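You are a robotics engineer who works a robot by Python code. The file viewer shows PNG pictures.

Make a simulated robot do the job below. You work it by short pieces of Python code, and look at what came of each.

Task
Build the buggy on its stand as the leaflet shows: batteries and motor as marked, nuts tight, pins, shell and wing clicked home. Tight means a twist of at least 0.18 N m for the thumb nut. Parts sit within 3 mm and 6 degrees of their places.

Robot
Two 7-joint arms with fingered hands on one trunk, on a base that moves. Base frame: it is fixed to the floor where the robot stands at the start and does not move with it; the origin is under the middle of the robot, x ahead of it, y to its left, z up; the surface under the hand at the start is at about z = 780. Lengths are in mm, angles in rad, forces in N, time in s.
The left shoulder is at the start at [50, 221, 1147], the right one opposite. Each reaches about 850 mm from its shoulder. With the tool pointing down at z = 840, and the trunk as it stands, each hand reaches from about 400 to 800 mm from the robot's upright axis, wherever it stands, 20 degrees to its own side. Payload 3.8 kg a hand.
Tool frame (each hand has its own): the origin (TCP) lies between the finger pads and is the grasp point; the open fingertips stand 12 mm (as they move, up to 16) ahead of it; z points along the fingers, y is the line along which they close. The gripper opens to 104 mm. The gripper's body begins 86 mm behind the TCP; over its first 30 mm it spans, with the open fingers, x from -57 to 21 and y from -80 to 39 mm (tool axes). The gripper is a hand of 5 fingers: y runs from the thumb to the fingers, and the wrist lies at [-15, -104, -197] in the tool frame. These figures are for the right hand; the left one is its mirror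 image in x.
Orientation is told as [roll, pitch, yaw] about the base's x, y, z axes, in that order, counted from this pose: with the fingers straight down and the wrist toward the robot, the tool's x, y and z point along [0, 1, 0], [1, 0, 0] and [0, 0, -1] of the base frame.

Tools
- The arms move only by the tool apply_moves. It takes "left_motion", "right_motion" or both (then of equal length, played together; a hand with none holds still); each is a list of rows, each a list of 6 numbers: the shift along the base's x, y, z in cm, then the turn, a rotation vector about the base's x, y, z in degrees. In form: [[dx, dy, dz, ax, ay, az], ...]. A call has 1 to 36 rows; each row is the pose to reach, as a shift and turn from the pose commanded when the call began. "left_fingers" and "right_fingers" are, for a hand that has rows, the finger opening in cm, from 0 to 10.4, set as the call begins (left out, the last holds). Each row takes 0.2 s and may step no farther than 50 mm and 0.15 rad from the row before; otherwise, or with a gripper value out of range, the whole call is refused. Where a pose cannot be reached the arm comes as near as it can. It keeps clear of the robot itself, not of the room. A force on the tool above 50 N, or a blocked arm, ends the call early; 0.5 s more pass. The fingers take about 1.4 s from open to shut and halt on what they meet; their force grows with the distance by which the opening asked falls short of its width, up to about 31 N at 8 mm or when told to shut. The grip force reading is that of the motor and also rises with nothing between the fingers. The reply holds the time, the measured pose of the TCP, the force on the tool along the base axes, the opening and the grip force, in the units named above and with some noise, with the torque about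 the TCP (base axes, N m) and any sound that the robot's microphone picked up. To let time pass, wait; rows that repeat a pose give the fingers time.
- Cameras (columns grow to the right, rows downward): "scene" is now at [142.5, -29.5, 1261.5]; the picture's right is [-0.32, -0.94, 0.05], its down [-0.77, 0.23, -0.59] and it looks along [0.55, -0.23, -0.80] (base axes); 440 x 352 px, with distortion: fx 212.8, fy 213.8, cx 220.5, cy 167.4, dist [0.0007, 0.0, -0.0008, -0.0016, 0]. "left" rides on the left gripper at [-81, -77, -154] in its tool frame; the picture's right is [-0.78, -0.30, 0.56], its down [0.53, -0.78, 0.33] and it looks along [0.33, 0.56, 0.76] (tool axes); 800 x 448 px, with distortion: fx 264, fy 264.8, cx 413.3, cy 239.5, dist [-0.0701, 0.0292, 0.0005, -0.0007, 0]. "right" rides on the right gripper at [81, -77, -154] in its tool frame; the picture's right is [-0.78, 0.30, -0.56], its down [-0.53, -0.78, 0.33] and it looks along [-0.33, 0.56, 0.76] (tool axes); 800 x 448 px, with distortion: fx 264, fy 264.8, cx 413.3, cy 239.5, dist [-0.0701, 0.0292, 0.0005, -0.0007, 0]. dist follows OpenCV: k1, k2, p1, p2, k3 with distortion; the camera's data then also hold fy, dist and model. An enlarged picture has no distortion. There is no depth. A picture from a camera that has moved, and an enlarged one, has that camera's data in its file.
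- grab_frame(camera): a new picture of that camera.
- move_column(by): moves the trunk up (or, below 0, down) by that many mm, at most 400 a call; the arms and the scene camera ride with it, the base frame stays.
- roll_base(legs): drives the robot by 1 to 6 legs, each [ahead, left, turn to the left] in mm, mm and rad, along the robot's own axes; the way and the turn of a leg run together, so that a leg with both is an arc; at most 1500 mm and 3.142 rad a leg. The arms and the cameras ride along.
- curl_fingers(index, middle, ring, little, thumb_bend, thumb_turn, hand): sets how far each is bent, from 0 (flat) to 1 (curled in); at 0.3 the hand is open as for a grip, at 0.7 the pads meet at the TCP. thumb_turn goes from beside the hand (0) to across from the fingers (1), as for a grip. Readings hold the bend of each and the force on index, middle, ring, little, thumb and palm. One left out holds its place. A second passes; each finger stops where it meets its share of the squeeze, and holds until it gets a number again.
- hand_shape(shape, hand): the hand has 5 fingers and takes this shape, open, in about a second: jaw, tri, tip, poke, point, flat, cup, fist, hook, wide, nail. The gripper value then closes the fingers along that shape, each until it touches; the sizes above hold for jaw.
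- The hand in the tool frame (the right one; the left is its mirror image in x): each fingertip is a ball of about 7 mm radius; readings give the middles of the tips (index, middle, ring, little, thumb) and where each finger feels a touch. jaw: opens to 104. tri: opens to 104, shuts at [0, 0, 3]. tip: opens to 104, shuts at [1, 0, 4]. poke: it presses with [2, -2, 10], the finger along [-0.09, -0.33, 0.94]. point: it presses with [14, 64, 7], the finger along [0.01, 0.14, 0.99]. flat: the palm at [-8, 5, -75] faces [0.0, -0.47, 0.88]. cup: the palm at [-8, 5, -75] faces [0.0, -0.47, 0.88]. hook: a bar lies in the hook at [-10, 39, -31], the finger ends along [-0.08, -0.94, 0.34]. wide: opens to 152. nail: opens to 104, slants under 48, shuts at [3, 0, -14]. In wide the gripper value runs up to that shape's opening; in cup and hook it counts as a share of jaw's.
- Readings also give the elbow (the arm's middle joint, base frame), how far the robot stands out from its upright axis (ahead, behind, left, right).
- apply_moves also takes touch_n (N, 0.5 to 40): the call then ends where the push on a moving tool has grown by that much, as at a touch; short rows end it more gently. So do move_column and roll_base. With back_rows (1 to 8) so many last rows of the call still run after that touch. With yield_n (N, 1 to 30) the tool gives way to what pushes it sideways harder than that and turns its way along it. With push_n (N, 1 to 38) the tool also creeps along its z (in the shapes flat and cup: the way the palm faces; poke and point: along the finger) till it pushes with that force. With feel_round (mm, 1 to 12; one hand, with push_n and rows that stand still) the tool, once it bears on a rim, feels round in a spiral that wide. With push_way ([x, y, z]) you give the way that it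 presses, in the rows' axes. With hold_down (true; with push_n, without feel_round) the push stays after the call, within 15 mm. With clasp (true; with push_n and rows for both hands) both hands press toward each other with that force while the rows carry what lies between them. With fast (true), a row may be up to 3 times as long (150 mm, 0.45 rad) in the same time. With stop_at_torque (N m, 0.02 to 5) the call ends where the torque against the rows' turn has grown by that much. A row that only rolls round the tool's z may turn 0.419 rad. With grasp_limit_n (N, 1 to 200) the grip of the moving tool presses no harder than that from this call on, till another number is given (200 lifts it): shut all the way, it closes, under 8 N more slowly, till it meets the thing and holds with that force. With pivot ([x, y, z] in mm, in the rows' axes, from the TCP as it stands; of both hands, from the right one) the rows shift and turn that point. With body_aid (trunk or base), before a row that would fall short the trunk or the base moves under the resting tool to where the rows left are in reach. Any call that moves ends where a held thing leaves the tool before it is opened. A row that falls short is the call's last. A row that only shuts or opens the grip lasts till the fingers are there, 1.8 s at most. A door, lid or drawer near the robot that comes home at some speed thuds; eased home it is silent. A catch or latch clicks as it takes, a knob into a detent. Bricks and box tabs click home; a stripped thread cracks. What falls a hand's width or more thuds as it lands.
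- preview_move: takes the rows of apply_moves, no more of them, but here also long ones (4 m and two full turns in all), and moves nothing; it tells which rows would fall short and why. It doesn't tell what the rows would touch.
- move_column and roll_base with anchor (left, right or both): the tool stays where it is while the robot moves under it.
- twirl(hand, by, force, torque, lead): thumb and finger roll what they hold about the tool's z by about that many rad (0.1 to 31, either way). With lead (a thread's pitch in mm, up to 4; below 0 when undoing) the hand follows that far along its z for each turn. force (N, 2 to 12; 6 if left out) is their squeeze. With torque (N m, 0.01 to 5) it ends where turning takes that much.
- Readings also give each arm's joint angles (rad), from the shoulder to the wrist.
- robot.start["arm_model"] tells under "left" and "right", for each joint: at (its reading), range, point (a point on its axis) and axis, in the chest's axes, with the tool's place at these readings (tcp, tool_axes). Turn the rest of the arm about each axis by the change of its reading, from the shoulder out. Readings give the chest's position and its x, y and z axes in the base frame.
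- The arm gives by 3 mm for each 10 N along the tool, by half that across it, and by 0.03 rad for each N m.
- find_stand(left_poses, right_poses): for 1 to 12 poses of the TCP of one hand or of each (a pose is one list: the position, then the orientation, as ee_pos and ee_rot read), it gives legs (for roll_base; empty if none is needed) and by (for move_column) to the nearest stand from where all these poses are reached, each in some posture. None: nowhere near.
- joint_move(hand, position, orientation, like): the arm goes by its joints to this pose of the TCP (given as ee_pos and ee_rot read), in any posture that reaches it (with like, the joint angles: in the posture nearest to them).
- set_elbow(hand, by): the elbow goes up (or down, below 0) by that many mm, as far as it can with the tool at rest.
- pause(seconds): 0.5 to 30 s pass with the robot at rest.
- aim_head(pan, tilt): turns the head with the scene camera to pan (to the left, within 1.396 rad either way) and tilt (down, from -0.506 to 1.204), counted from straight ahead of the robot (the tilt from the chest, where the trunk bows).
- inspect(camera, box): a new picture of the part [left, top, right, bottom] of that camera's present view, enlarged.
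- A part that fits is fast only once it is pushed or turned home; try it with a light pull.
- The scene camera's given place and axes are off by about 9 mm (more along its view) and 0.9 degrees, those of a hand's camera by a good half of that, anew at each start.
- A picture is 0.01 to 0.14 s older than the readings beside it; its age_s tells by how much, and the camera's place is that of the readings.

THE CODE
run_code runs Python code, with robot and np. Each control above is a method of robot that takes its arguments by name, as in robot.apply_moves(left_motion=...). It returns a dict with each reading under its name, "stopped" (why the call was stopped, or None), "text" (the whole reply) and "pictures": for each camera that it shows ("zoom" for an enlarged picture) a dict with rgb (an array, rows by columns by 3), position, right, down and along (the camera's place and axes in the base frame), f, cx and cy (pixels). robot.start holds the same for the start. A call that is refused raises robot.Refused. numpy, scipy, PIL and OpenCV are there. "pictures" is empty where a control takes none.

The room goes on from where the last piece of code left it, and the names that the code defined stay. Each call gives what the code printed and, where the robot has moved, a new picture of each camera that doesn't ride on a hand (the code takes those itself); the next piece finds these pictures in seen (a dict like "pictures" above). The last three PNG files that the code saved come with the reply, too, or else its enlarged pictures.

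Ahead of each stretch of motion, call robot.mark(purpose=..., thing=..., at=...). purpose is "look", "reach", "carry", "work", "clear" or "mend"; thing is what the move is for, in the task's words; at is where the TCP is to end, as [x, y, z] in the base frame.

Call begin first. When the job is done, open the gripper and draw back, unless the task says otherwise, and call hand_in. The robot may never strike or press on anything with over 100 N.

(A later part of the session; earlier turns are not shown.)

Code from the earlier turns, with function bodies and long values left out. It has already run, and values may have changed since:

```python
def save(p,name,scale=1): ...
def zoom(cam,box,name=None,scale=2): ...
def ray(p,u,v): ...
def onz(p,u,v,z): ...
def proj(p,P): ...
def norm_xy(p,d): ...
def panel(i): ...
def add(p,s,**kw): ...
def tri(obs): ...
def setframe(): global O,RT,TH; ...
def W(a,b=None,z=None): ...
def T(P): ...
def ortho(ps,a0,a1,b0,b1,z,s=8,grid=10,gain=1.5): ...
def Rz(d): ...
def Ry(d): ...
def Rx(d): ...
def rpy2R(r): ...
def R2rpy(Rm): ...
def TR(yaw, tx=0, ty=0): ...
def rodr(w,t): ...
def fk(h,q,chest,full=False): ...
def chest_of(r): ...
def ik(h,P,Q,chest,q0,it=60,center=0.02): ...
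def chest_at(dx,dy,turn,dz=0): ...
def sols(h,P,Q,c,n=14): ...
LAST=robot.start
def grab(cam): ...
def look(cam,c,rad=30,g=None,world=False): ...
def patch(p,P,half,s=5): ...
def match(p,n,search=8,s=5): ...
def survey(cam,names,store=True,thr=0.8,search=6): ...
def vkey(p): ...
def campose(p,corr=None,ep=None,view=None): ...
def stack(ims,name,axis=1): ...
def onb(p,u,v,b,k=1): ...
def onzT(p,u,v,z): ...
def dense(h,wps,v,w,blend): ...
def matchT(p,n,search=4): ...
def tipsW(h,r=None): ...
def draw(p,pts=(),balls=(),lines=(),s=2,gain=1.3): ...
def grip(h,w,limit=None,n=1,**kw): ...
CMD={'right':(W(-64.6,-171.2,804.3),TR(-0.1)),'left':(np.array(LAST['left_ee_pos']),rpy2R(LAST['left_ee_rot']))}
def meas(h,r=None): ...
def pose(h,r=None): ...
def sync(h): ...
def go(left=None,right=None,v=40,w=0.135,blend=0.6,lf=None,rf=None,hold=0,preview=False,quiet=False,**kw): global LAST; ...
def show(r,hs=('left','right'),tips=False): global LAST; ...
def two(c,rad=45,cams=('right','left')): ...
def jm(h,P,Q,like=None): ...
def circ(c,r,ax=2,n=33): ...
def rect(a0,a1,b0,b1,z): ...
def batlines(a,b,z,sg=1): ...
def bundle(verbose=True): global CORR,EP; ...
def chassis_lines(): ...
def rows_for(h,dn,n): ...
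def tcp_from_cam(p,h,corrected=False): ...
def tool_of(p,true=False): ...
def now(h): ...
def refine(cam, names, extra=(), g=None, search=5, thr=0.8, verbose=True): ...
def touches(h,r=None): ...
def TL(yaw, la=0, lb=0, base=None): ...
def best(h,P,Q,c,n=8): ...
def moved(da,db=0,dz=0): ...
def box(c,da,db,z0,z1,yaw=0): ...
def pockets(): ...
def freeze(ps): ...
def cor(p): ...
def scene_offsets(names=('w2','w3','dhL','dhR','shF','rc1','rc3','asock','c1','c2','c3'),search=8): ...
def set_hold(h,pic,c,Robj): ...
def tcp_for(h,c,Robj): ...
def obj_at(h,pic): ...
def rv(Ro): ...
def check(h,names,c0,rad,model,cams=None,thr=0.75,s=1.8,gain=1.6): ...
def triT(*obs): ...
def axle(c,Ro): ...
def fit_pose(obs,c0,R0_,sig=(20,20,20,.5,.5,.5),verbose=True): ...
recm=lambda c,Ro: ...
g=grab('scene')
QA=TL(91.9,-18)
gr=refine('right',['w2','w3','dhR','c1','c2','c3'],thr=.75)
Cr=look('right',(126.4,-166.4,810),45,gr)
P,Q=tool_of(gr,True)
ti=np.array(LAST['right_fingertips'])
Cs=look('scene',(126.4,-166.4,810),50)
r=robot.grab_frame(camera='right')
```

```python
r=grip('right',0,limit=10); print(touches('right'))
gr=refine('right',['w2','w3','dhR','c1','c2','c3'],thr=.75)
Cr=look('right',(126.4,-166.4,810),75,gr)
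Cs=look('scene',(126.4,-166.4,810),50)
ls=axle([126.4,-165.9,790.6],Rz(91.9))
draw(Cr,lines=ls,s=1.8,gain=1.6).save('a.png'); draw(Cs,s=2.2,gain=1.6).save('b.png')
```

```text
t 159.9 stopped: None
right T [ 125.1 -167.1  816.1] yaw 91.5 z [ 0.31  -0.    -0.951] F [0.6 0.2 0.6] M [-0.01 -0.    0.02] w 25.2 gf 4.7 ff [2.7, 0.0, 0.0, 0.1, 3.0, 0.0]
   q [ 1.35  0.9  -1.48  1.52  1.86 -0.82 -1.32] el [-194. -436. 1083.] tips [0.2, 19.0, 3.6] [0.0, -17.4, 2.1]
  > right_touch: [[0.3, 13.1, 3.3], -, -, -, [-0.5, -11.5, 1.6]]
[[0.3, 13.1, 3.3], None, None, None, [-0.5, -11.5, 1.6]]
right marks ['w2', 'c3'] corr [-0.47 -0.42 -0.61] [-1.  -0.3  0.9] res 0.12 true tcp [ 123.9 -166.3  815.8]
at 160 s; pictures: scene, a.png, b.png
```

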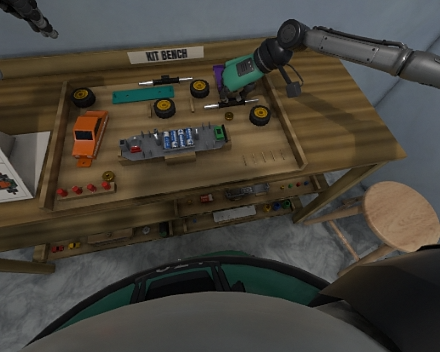

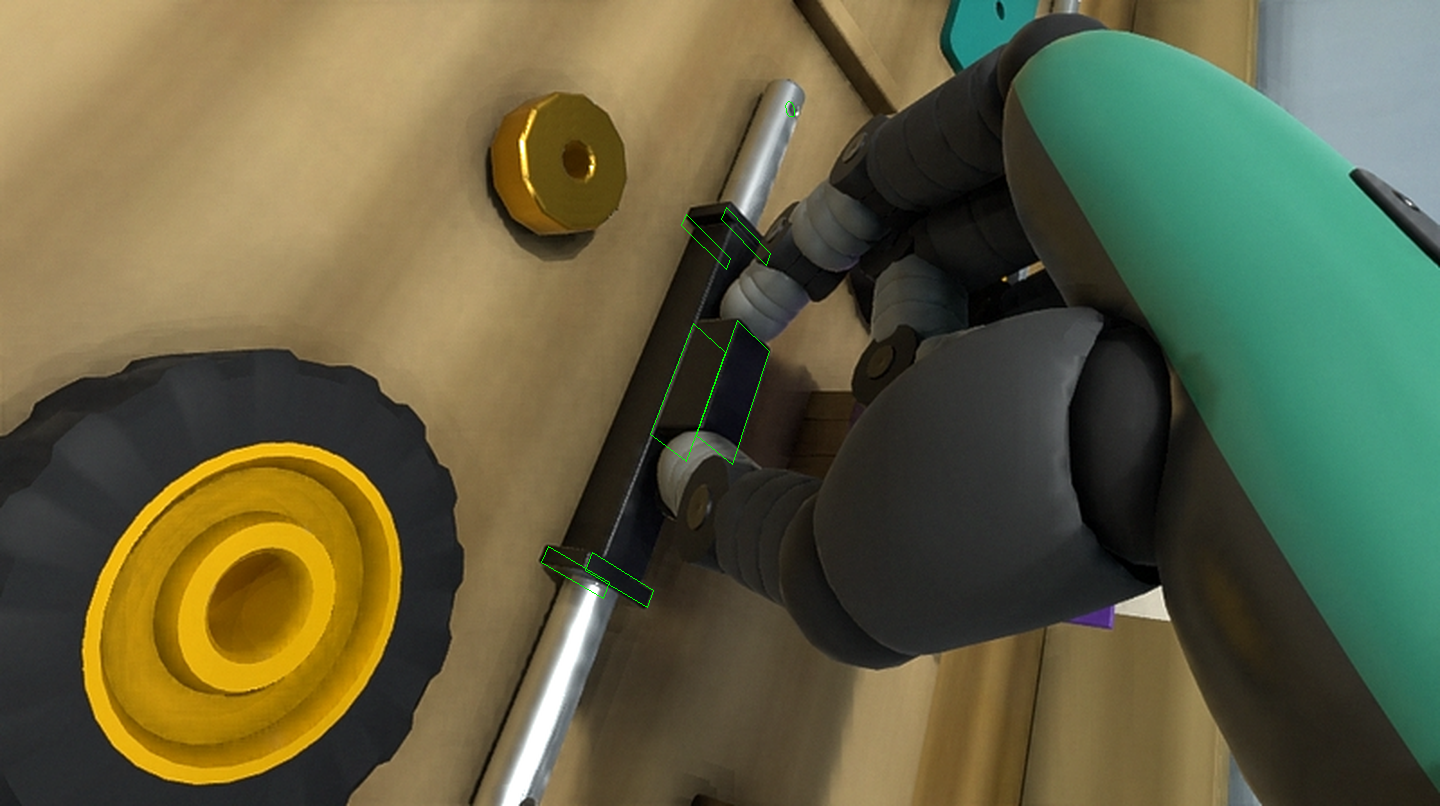

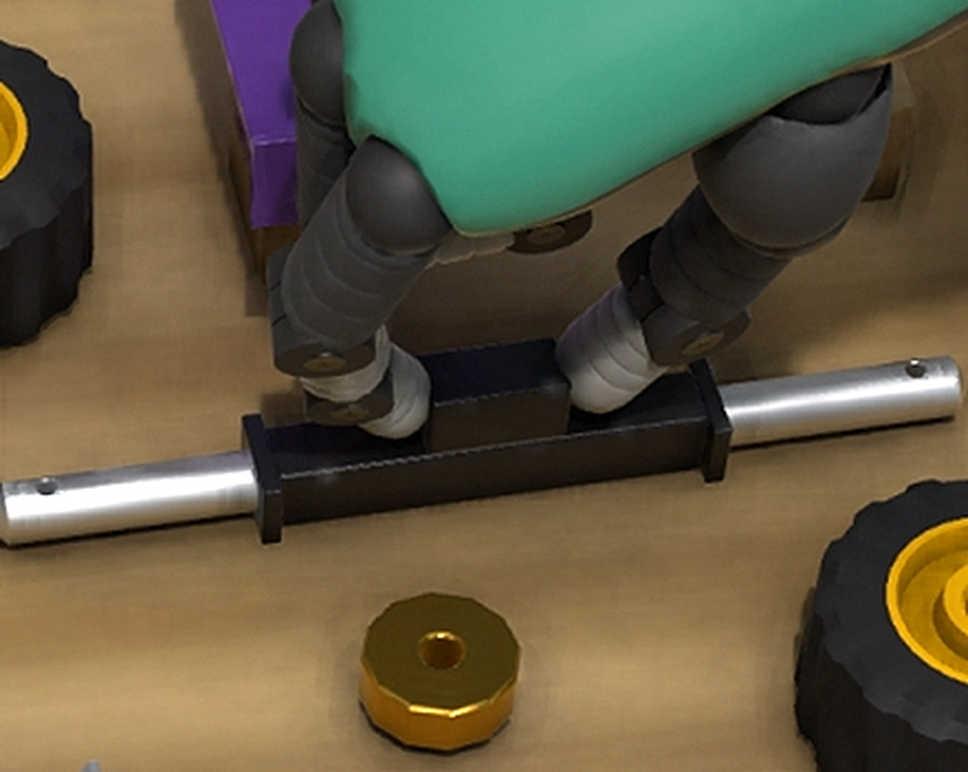

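```python
set_hold('right',Cr,[126.4,-166.2,790.6],Rz(91.9))
sync('right'); P0=pose('right')[0]; CMD['right']=(CMD['right'][0],QA)
robot.mark(purpose='carry',thing='front axle',at=W([0,-74,848]).tolist())
r=go(right=[(P0+[0,0,8],QA,4),(P0+[-6,0,26],QA,10)]); print(touches('right'))
c,Ro,Cr,Cl,Cs=check('right',['w2','w3','dhR','c1','c2','c3'],(120,-166,826),80,axle)
```

```text
in hand [ 5.35  0.24 24.74]
t 161.8 stopped: None
right T [ 119.5 -166.7  842.6] yaw 91.5 z [ 0.31  -0.    -0.951] F [0.1 0.  0.1] M [-0.    0.01  0.03] w 24.9 gf 4.7 ff [2.9, 0.0, 0.0, 0.1, 2.8, 0.1]
   q [ 1.39  0.93 -1.47  1.58  1.84 -0.85 -1.26] el [-203. -442. 1092.] tips [0.7, 18.4, 2.8] [0.0, -17.4, 2.1]
  > right_touch: [[1.7, 12.9, 3.5], -, -, -, [0.1, -10.5, 2.1]]
[[1.7, 12.9, 3.5], None, None, None, [0.1, -10.5, 2.1]]
right marks ['w2', 'c3'] corr [-0.27 -0.78 -0.27] [-0.8 -0.6  1. ] res 0.14 true tcp [ 118.4 -165.8  841.2]
object at [ 120.94 -165.71  816.01] [-0.03 -0.04 91.87]
at 162 s; pictures: scene, a.png, b.png
```

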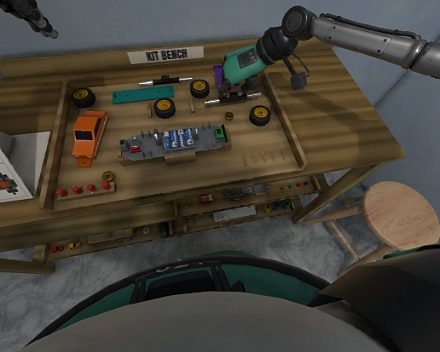

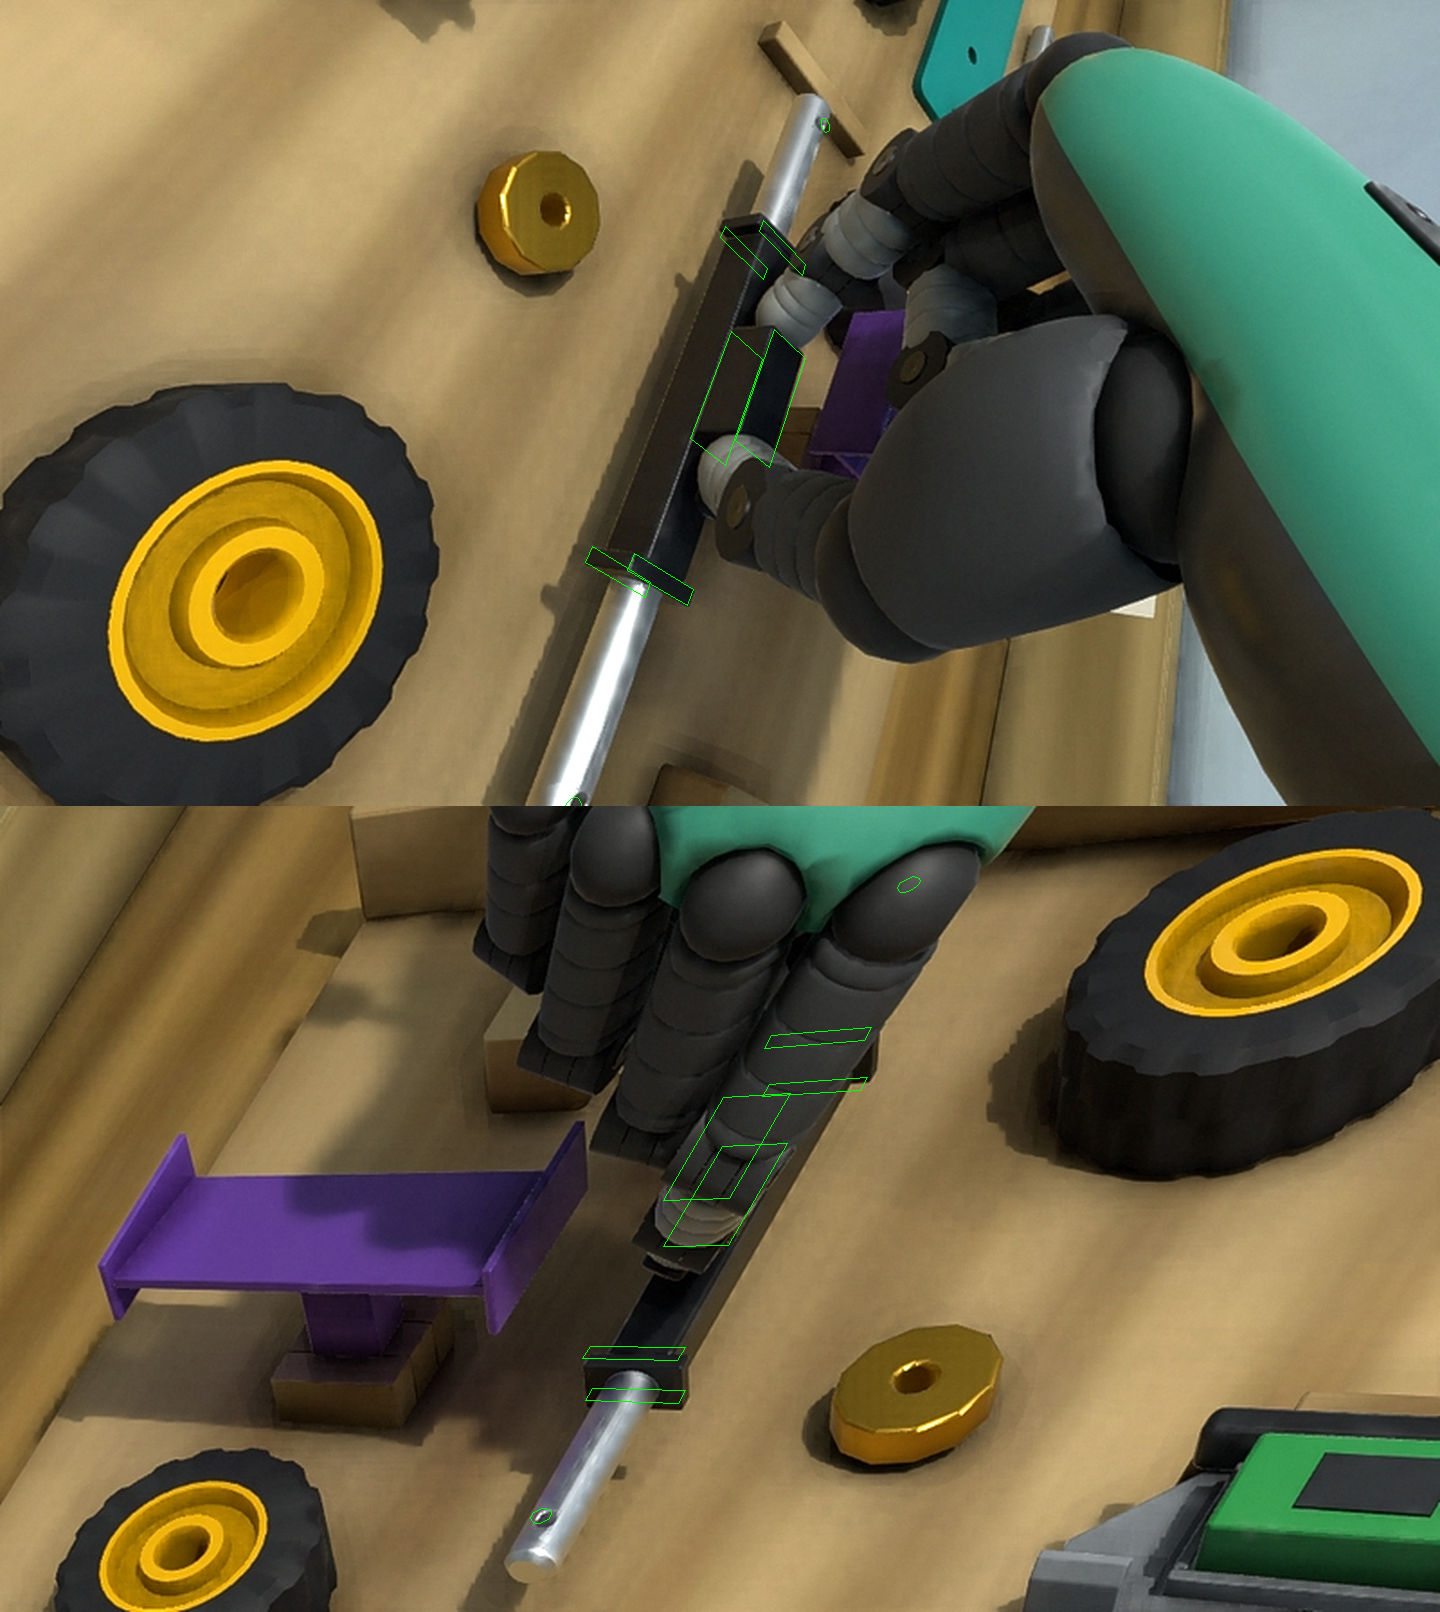

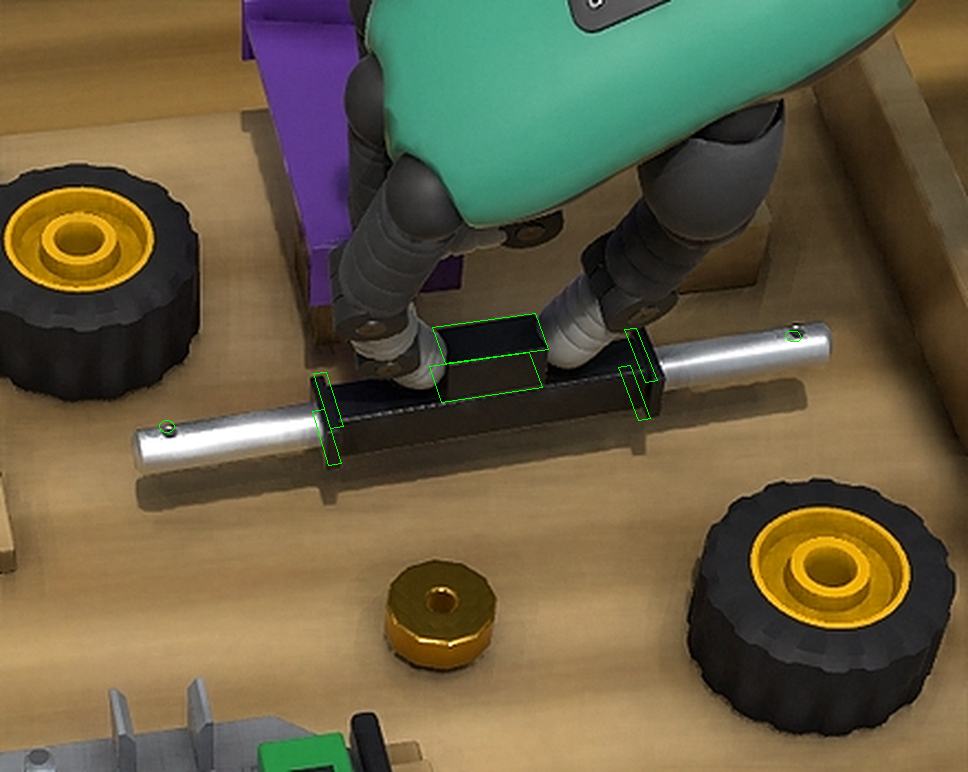

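```python
wp=[]
for c_,y_,v_ in [((100,-155,860),84,35),((45,-110,872),38,35),((4,-80,868),2,25),((0,-75.5,855),0,10),((0,-75,845),0,5)]:
    P,Q=tcp_for('right',c_,Rz(y_)); wp.append((P,Q,v_))
print([w[0].round(1) for w in wp])
go(right=wp,preview=True)
```

```text
[array([  97.5, -154.7,  885.2]), array([  43.4, -108. ,  897.2]), array([  3.9, -77.5, 893.2]), array([  0. , -73. , 880.2]), array([  0. , -72.5, 870.2])]
18 rows; every row is in reach
right fingertips at the last pose, as now bent (base frame): [[378.0, -198.0, 867.0], [361.0, -184.0, 926.0], [355.0, -195.0, 938.0], [351.0, -203.0, 947.0], [344.0, -188.0, 868.0]]
at 162 s; pictures: scene
```

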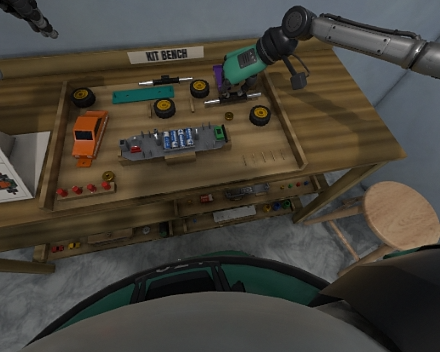

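```python
r=go(right=wp,w=.11); print(touches('right'))
def axle(c,Ro):
    f=lambda X:W(np.array(c)+np.array(X,float)@Ro.T)
    def bx(x0,x1,w,z0,z1): return [f([[x0,w,z],[x1,w,z],[x1,-w,z],[x0,-w,z],[x0,w,z]]) for z in (z0,z1)]
    t=np.linspace(0,2*np.pi,17)
    return bx(-12,12,5.7,11.5,23)+bx(-40,-37,8.6,0,11.5)+bx(37,40,8.6,0,11.5)+[f(np.c_[s*74.6+1.8*np.cos(t),1.8*np.sin(t),10.5+0*t]) for s in (1,-1)]
LM=['w2','w3','dhL','dhR','shF','asock','c1','c2','c3','redL']
c,Ro,Cr,Cl,Cs=check('right',LM,(0,-75,845),70,lambda c,Ro:axle(c,Ro)+chassis_lines())
```

```text
t 166.3 stopped: None
right T [ -0.3 -70.8 869.4] yaw -0.4 z [-0.015 -0.306 -0.952] F [-0.2  0.6  0. ] M [0.03 0.05 0.  ] w 22.1 gf 4.8 ff [3.2, 0.0, 0.0, 0.0, 3.2, 0.0]
   q [ 1.4   0.55 -1.56  2.11  0.61 -1.82  1.37] el [-136. -351. 1072.] tips [-0.8, 18.5, 4.2] [-0.2, -16.6, 3.4]
  > right_touch: [[0.9, 12.2, 3.7], -, -, -, [0.5, -11.2, 3.5]]
[[0.9, 12.2, 3.7], None, None, None, [0.5, -11.2, 3.5]]
right marks ['w2', 'w3', 'dhR', 'asock'] corr [-0.29 -0.56 -1.29] [ 1.4 -0.   1.6] res 0.13 true tcp [ -0.5 -70.  869.6]
object at [ -0.6  -72.44 844.43] [0.18 0.19 0.05]
at 166 s; pictures: scene, a.png, b.png
```

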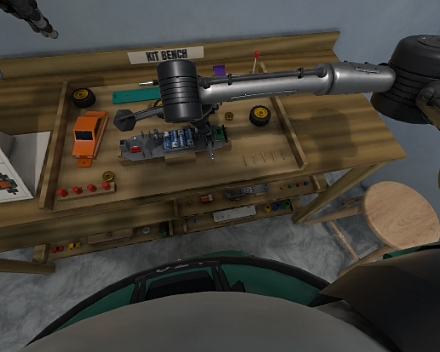

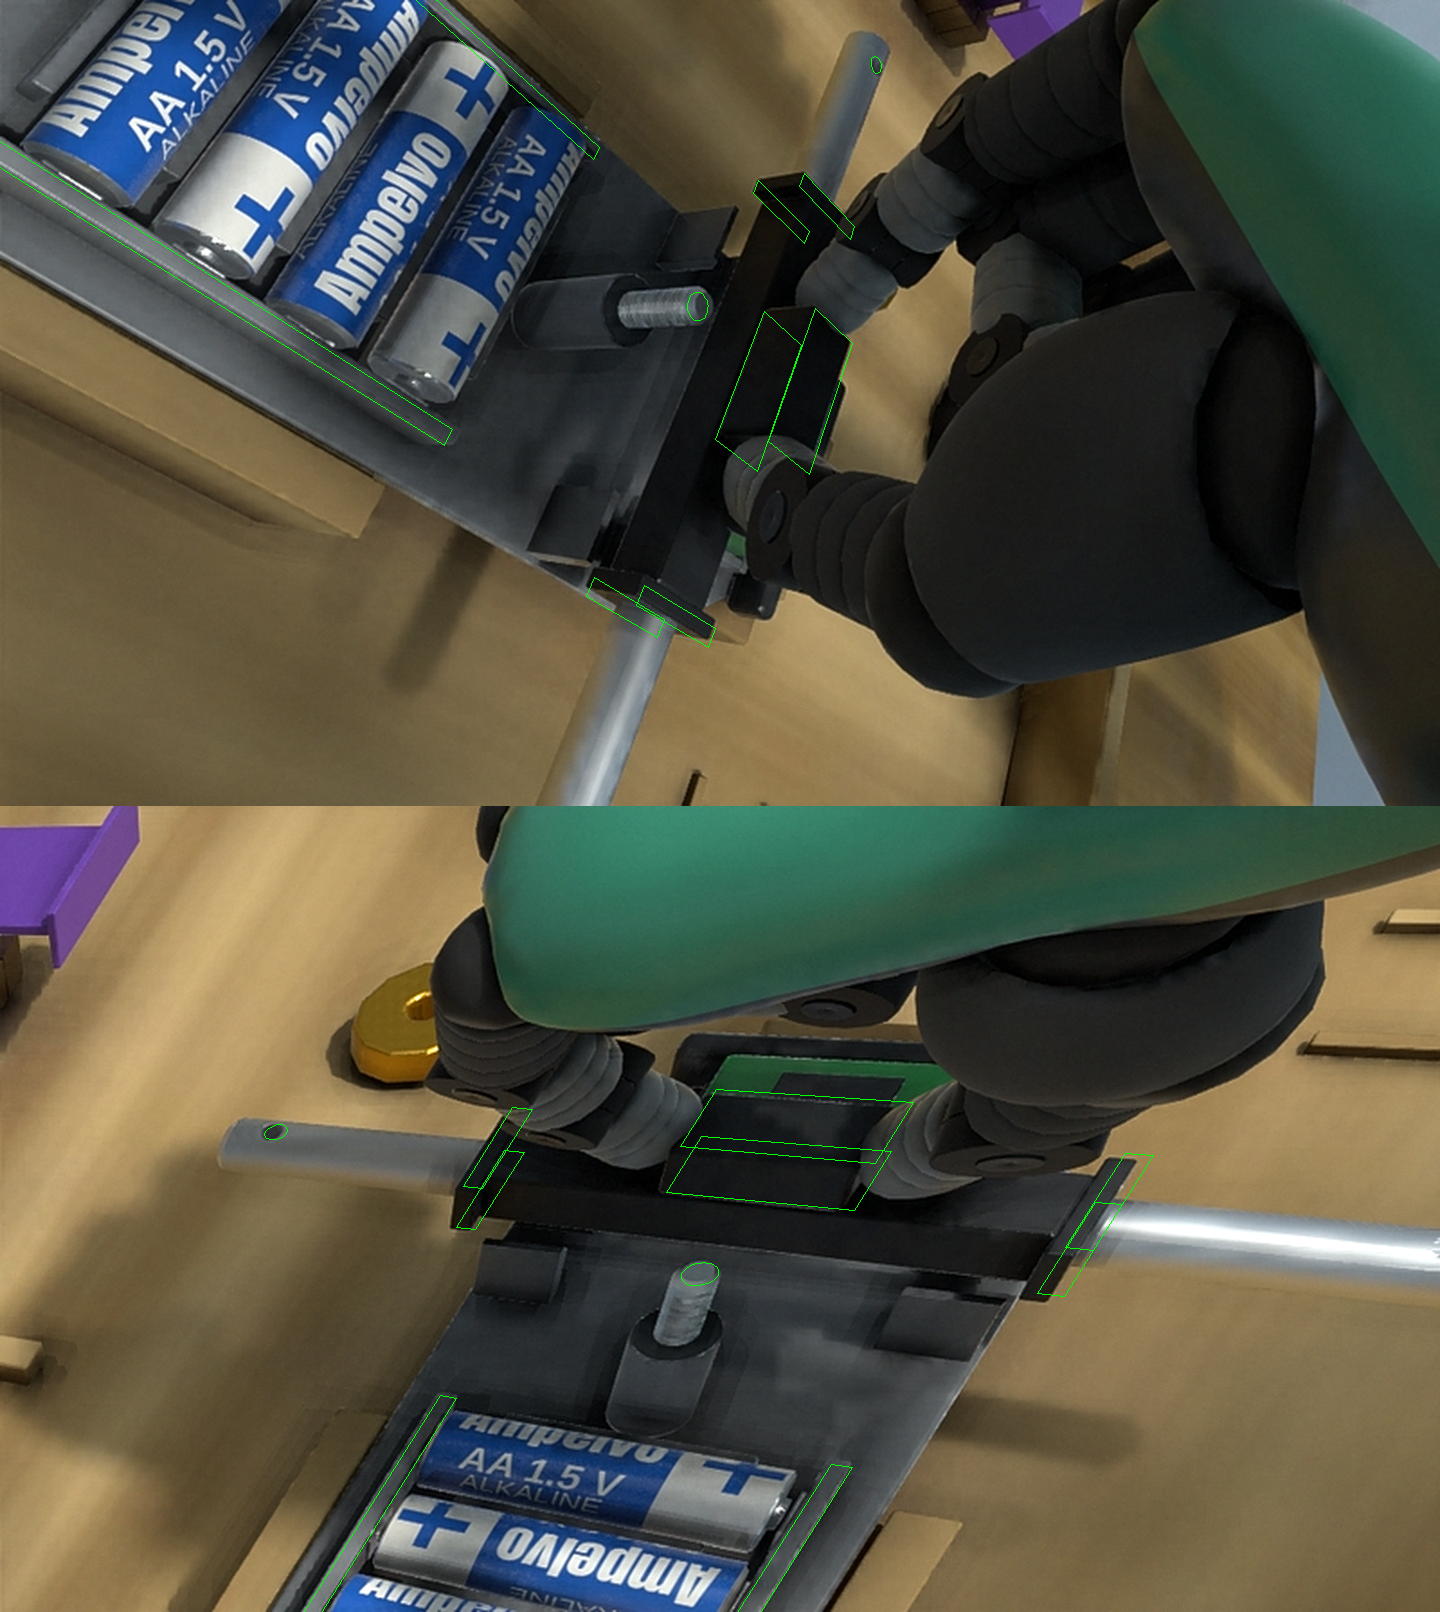

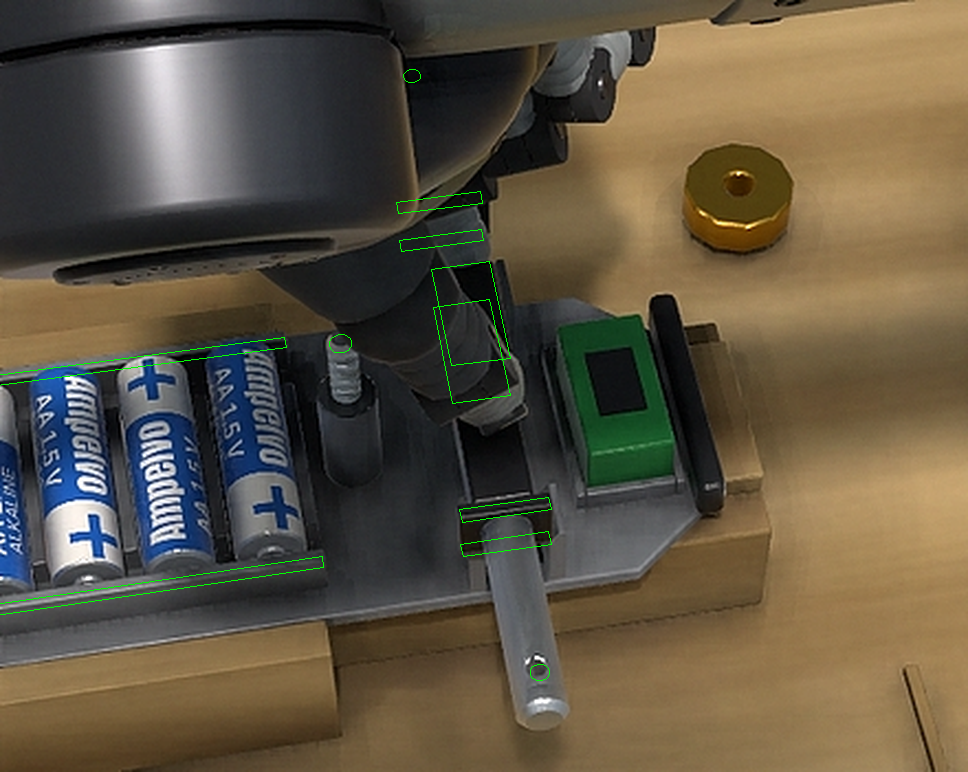

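```python
P,Q=pose('right')
robot.mark(purpose='carry',thing='front axle',at=W([0,-75,848]).tolist())
r=go(right=[((0,-74.8,868.5),Q,2.5),((0,-75,846.5),Q,3.5)],touch_n=2.5,blend=.3); print(touches('right'))
c,Ro,Cr,Cl,Cs=check('right',LM,(0,-75,830),70,lambda c,Ro:axle(c,Ro)+chassis_lines())
```

```text
t 168.8 stopped: stopped in row 9 (right hand): the force on the tool changed by as much as was asked; the commanded pose now lies on the row's line, as far along as the tool got
right T [ -0.5 -74.4 849. ] yaw -0.4 z [-0.014 -0.306 -0.952] F [ 0.4 -0.1 -0.5] M [-0.   -0.02 -0.01] w 23.4 gf 5.6 ff [4.7, 0.1, 0.0, 0.0, 4.4, 0.0]
   q [ 1.38  0.56 -1.61  2.1   0.57 -1.78  1.39] el [-138. -353. 1065.] tips [0.1, 16.9, 2.8] [-0.2, -16.6, 3.4]
  > right_touch: [[0.7, 12.7, 3.2], -, -, -, [-0.1, -10.7, 2.7]]
  > stopped in row 9 (right hand): the force on the tool changed by as much as was asked; the commanded pose now lies on the row's line, as far along as the tool got
[[0.7, 12.7, 3.2], None, None, None, [-0.1, -10.7, 2.7]]
right marks ['w2', 'w3', 'asock'] corr [-1.05  0.05 -1.85] [ 0.  -0.2  0.5] res 0.12 true tcp [  0.  -73.1 848.8]
object at [ -0.09 -75.54 823.61] [0.19 0.18 0.06]
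at 169 s; pictures: scene, a.png, b.png
```

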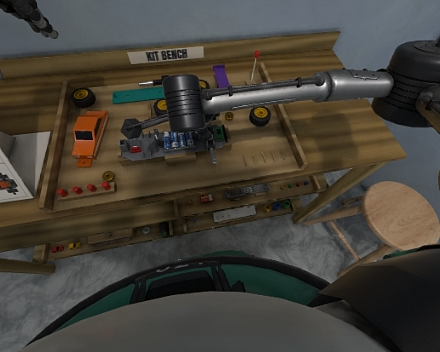

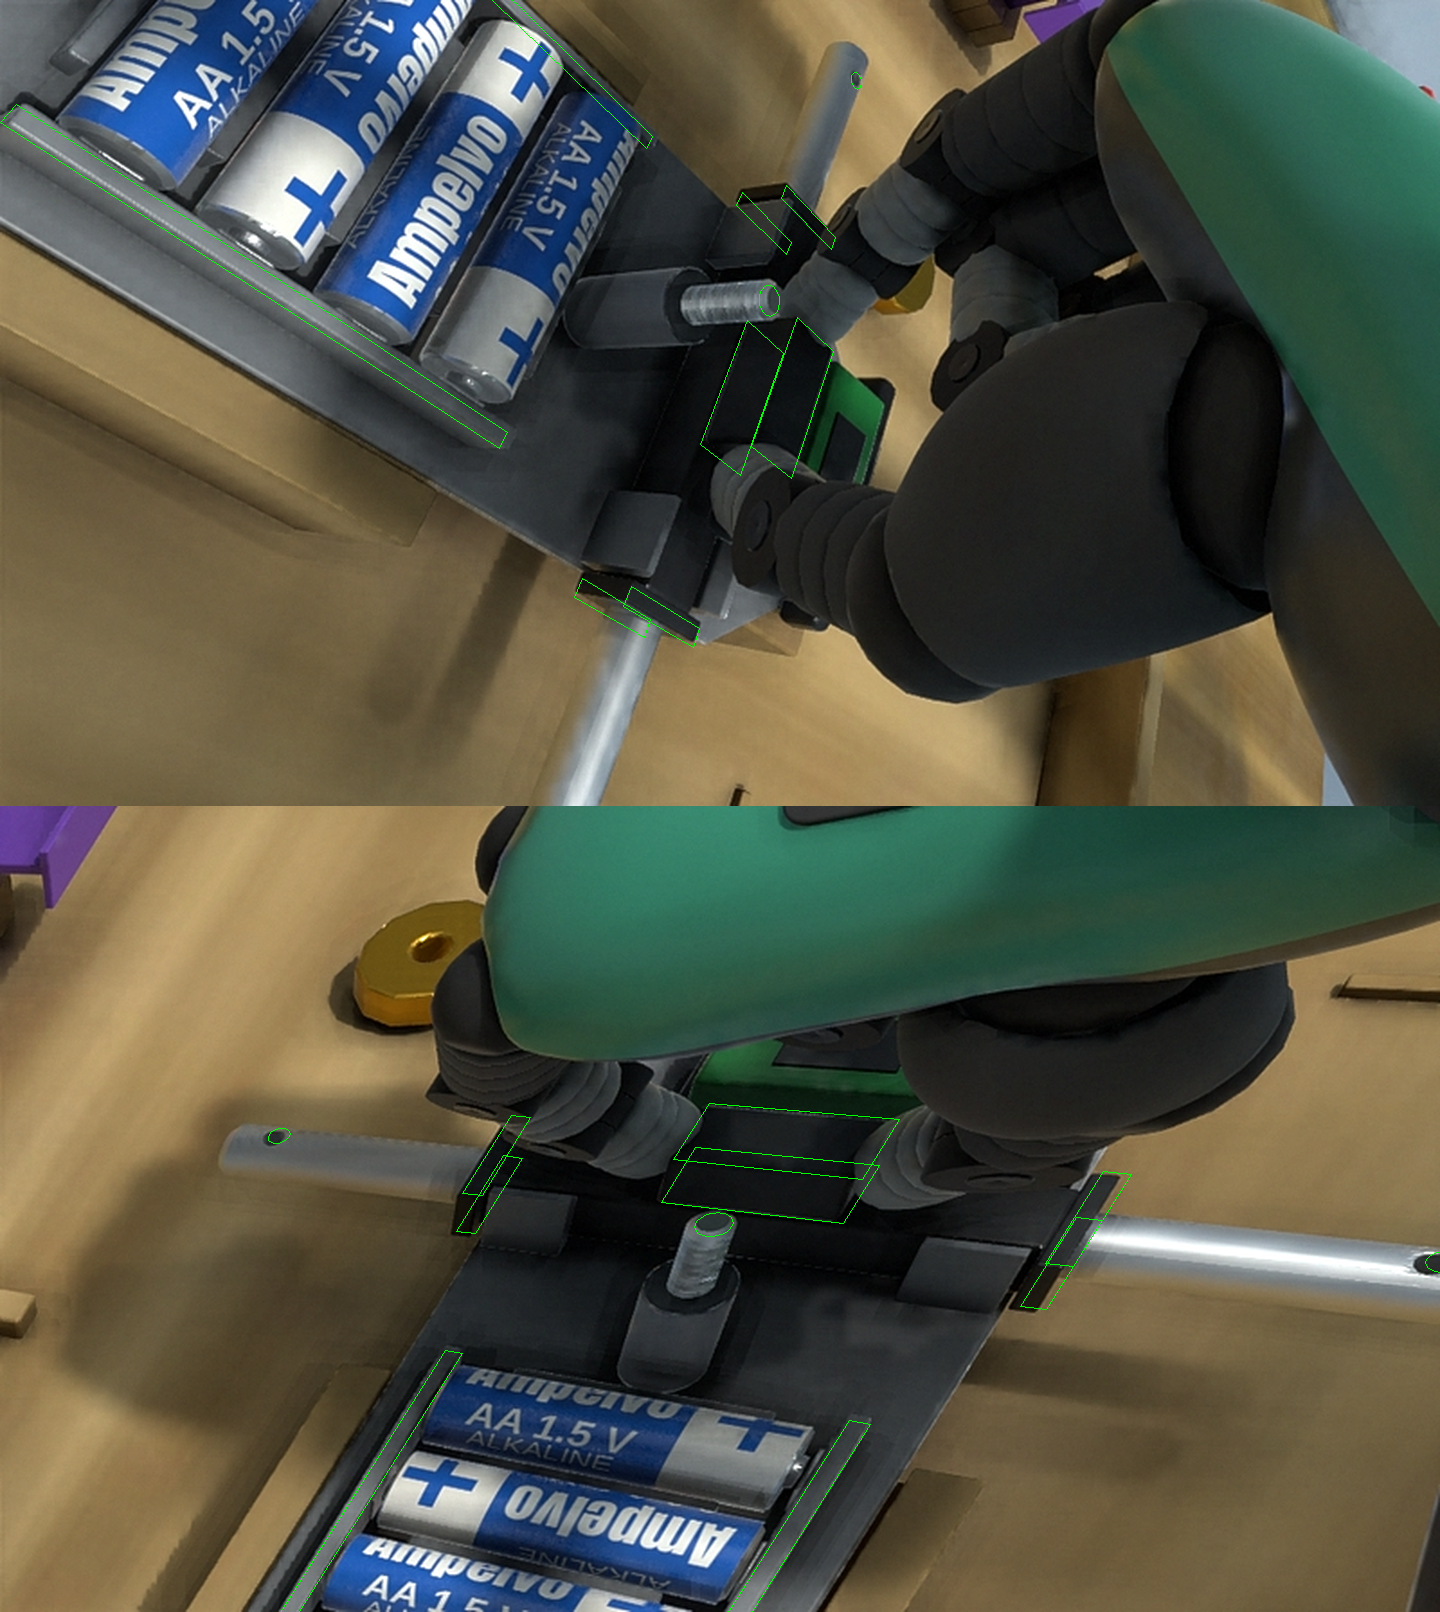

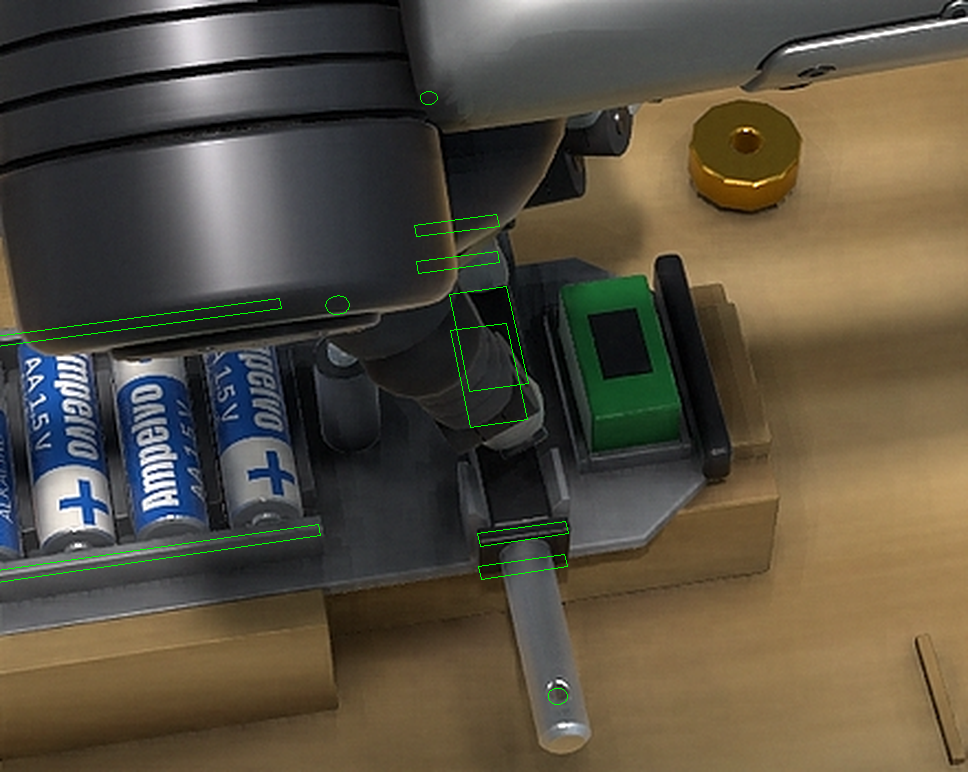

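```python
for j in robot.start['arm_model']['right']['joints'] if 'joints' in robot.start['arm_model']['right'] else []: print(j['range'])
print(robot.start['arm_model']['right'].keys() if hasattr(robot.start['arm_model']['right'],'keys') else '')
P,Q=pose('right')
for ln in (12,18,25):
    QB=TL(90,-ln)
    print('lean',ln)
    go(right=[(P+[0,0,40],Q,30),((150,-10,900),TL(60,-ln*.6,ln*.3),50),((247,14.5,835),QB,50),((249,14.5,815),QB,50)],preview=True)
    go(right=[(P+[0,0,40],Q,30),((0,77,890),TL(0,0,ln),50),((0,77,848),TL(0,0,ln),50)],preview=True)
```

```text
dict_keys(['at', 'range', 'point', 'axis', 'slides', 'tcp', 'tool_axes'])
lean 12
16 rows; right hand would fall short: row 15, 16 (row 15: the arm is stretched; short by 14.0 mm and 0.035 rad; the last pose is in reach with the trunk moved by -150.0 mm; with body_aid the robot looks for a place from which the rows are in reach)
right fingertips at the last pose, as now bent (base frame): [[631.0, -173.0, 812.0], [621.0, -190.0, 873.0], [634.0, -198.0, 883.0], [643.0, -202.0, 891.0], [620.0, -206.0, 812.0]]
8 rows; every row is in reach
right fingertips at the last pose, as now bent (base frame): [[424.0, -57.0, 845.0], [407.0, -48.0, 906.0], [400.0, -60.0, 916.0], [396.0, -70.0, 924.0], [392.0, -47.0, 845.0]]
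lean 18
16 rows; every row is in reach
right fingertips at the last pose, as now bent (base frame): [[631.0, -174.0, 812.0], [615.0, -188.0, 872.0], [627.0, -195.0, 884.0], [636.0, -199.0, 893.0], [620.0, -206.0, 812.0]]
8 rows; every row is in reach
right fingertips at the last pose, as now bent (base frame): [[424.0, -58.0, 845.0], [409.0, -42.0, 905.0], [402.0, -53.0, 917.0], [398.0, -62.0, 926.0], [392.0, -47.0, 845.0]]
lean 25
16 rows; every row is in reach
right fingertips at the last pose, as now bent (base frame): [[631.0, -174.0, 812.0], [609.0, -186.0, 870.0], [619.0, -193.0, 884.0], [626.0, -196.0, 894.0], [621.0, -206.0, 812.0]]
8 rows; every row is in reach
right fingertips at the last pose, as now bent (base frame): [[424.0, -58.0, 845.0], [411.0, -36.0, 903.0], [405.0, -45.0, 917.0], [401.0, -53.0, 927.0], [392.0, -47.0, 845.0]]
at 169 s; pictures: scene
```

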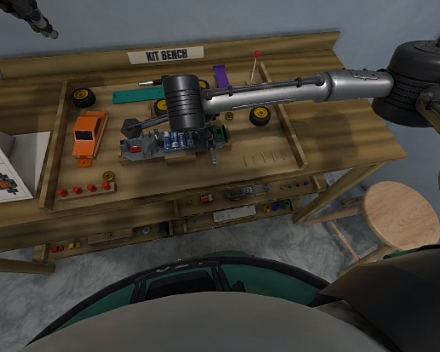

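```python
robot.mark(purpose='clear',thing='front axle',at=W([0,-70,890]).tolist())
sync('right'); P,Q=pose('right')
r=go(right=[(P+[0,.3,1],Q,1),(P+[0,1.5,8],Q,7),(P+[0,6,36],Q,20)],rf=34)
QB=TL(90,-23)
robot.mark(purpose='reach',thing='rear axle',at=W([249,14.5,816]).tolist())
r=go(right=[((50,-55,900),TL(18,-5,14),40),((170,-10,893),TL(68,-17,5),45),((236,14,858),QB,30),((244.5,14.5,833),QB,14)],rf=38)
gr=refine('right',LM,thr=.75)
Cr=look('right',(249.9,14.5,810),75,gr); Cs=look('scene',(249.9,14.5,810),95); Cl=look('left',(249.9,14.5,810),80)
P,Q=tool_of(gr,True); ti=np.array(LAST['right_fingertips']); ls=axle([249.9,14.5,790.3],Rz(90))
stack([draw(p,lines=ls,balls=[(P+Q@ti[0],7),(P+Q@ti[4],7)],s=1.8,gain=1.6) for p in (Cr,Cl) if p],'a.png',0); draw(Cs,lines=ls,s=2.2,gain=1.6).save('b.png')
```

```text
t 171.2 stopped: None
right T [  0.6 -68.3 884.2] yaw -0.4 z [-0.015 -0.306 -0.952] F [ 0.4  0.3 -0.1] M [ 0.01 -0.02  0.  ] w 36.2 gf 0.0 ff [0.0, 0.1, 0.0, 0.0, 0.1, 0.0]
   q [ 1.42  0.54 -1.54  2.12  0.64 -1.84  1.36] el [-132. -347. 1079.] tips [0.0, 24.2, 2.8] [-0.7, -25.5, 3.6]
t 174.7 stopped: None
right T [243.9  15.3 831.6] yaw 89.9 z [ 0.393  0.001 -0.919] F [-0.4 -0.3  0. ] M [ 0.01 -0.04 -0.02] w 39.3 gf 0.1 ff [0.0, 0.0, 0.0, 0.0, 0.0, 0.0]
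   q [ 1.39  0.15 -1.35  0.75  1.7  -0.84 -1.34] el [-108. -242. 1065.] tips [0.1, 26.2, 3.2] [-0.3, -26.9, 2.6]
right marks ['w2', 'dhL', 'dhR'] corr [-0.62  0.72 -1.1 ] [ 0.6  0.7 -0.1] res 0.12 true tcp [244.3  14.4 831.3]
at 175 s; pictures: scene, a.png, b.png
```

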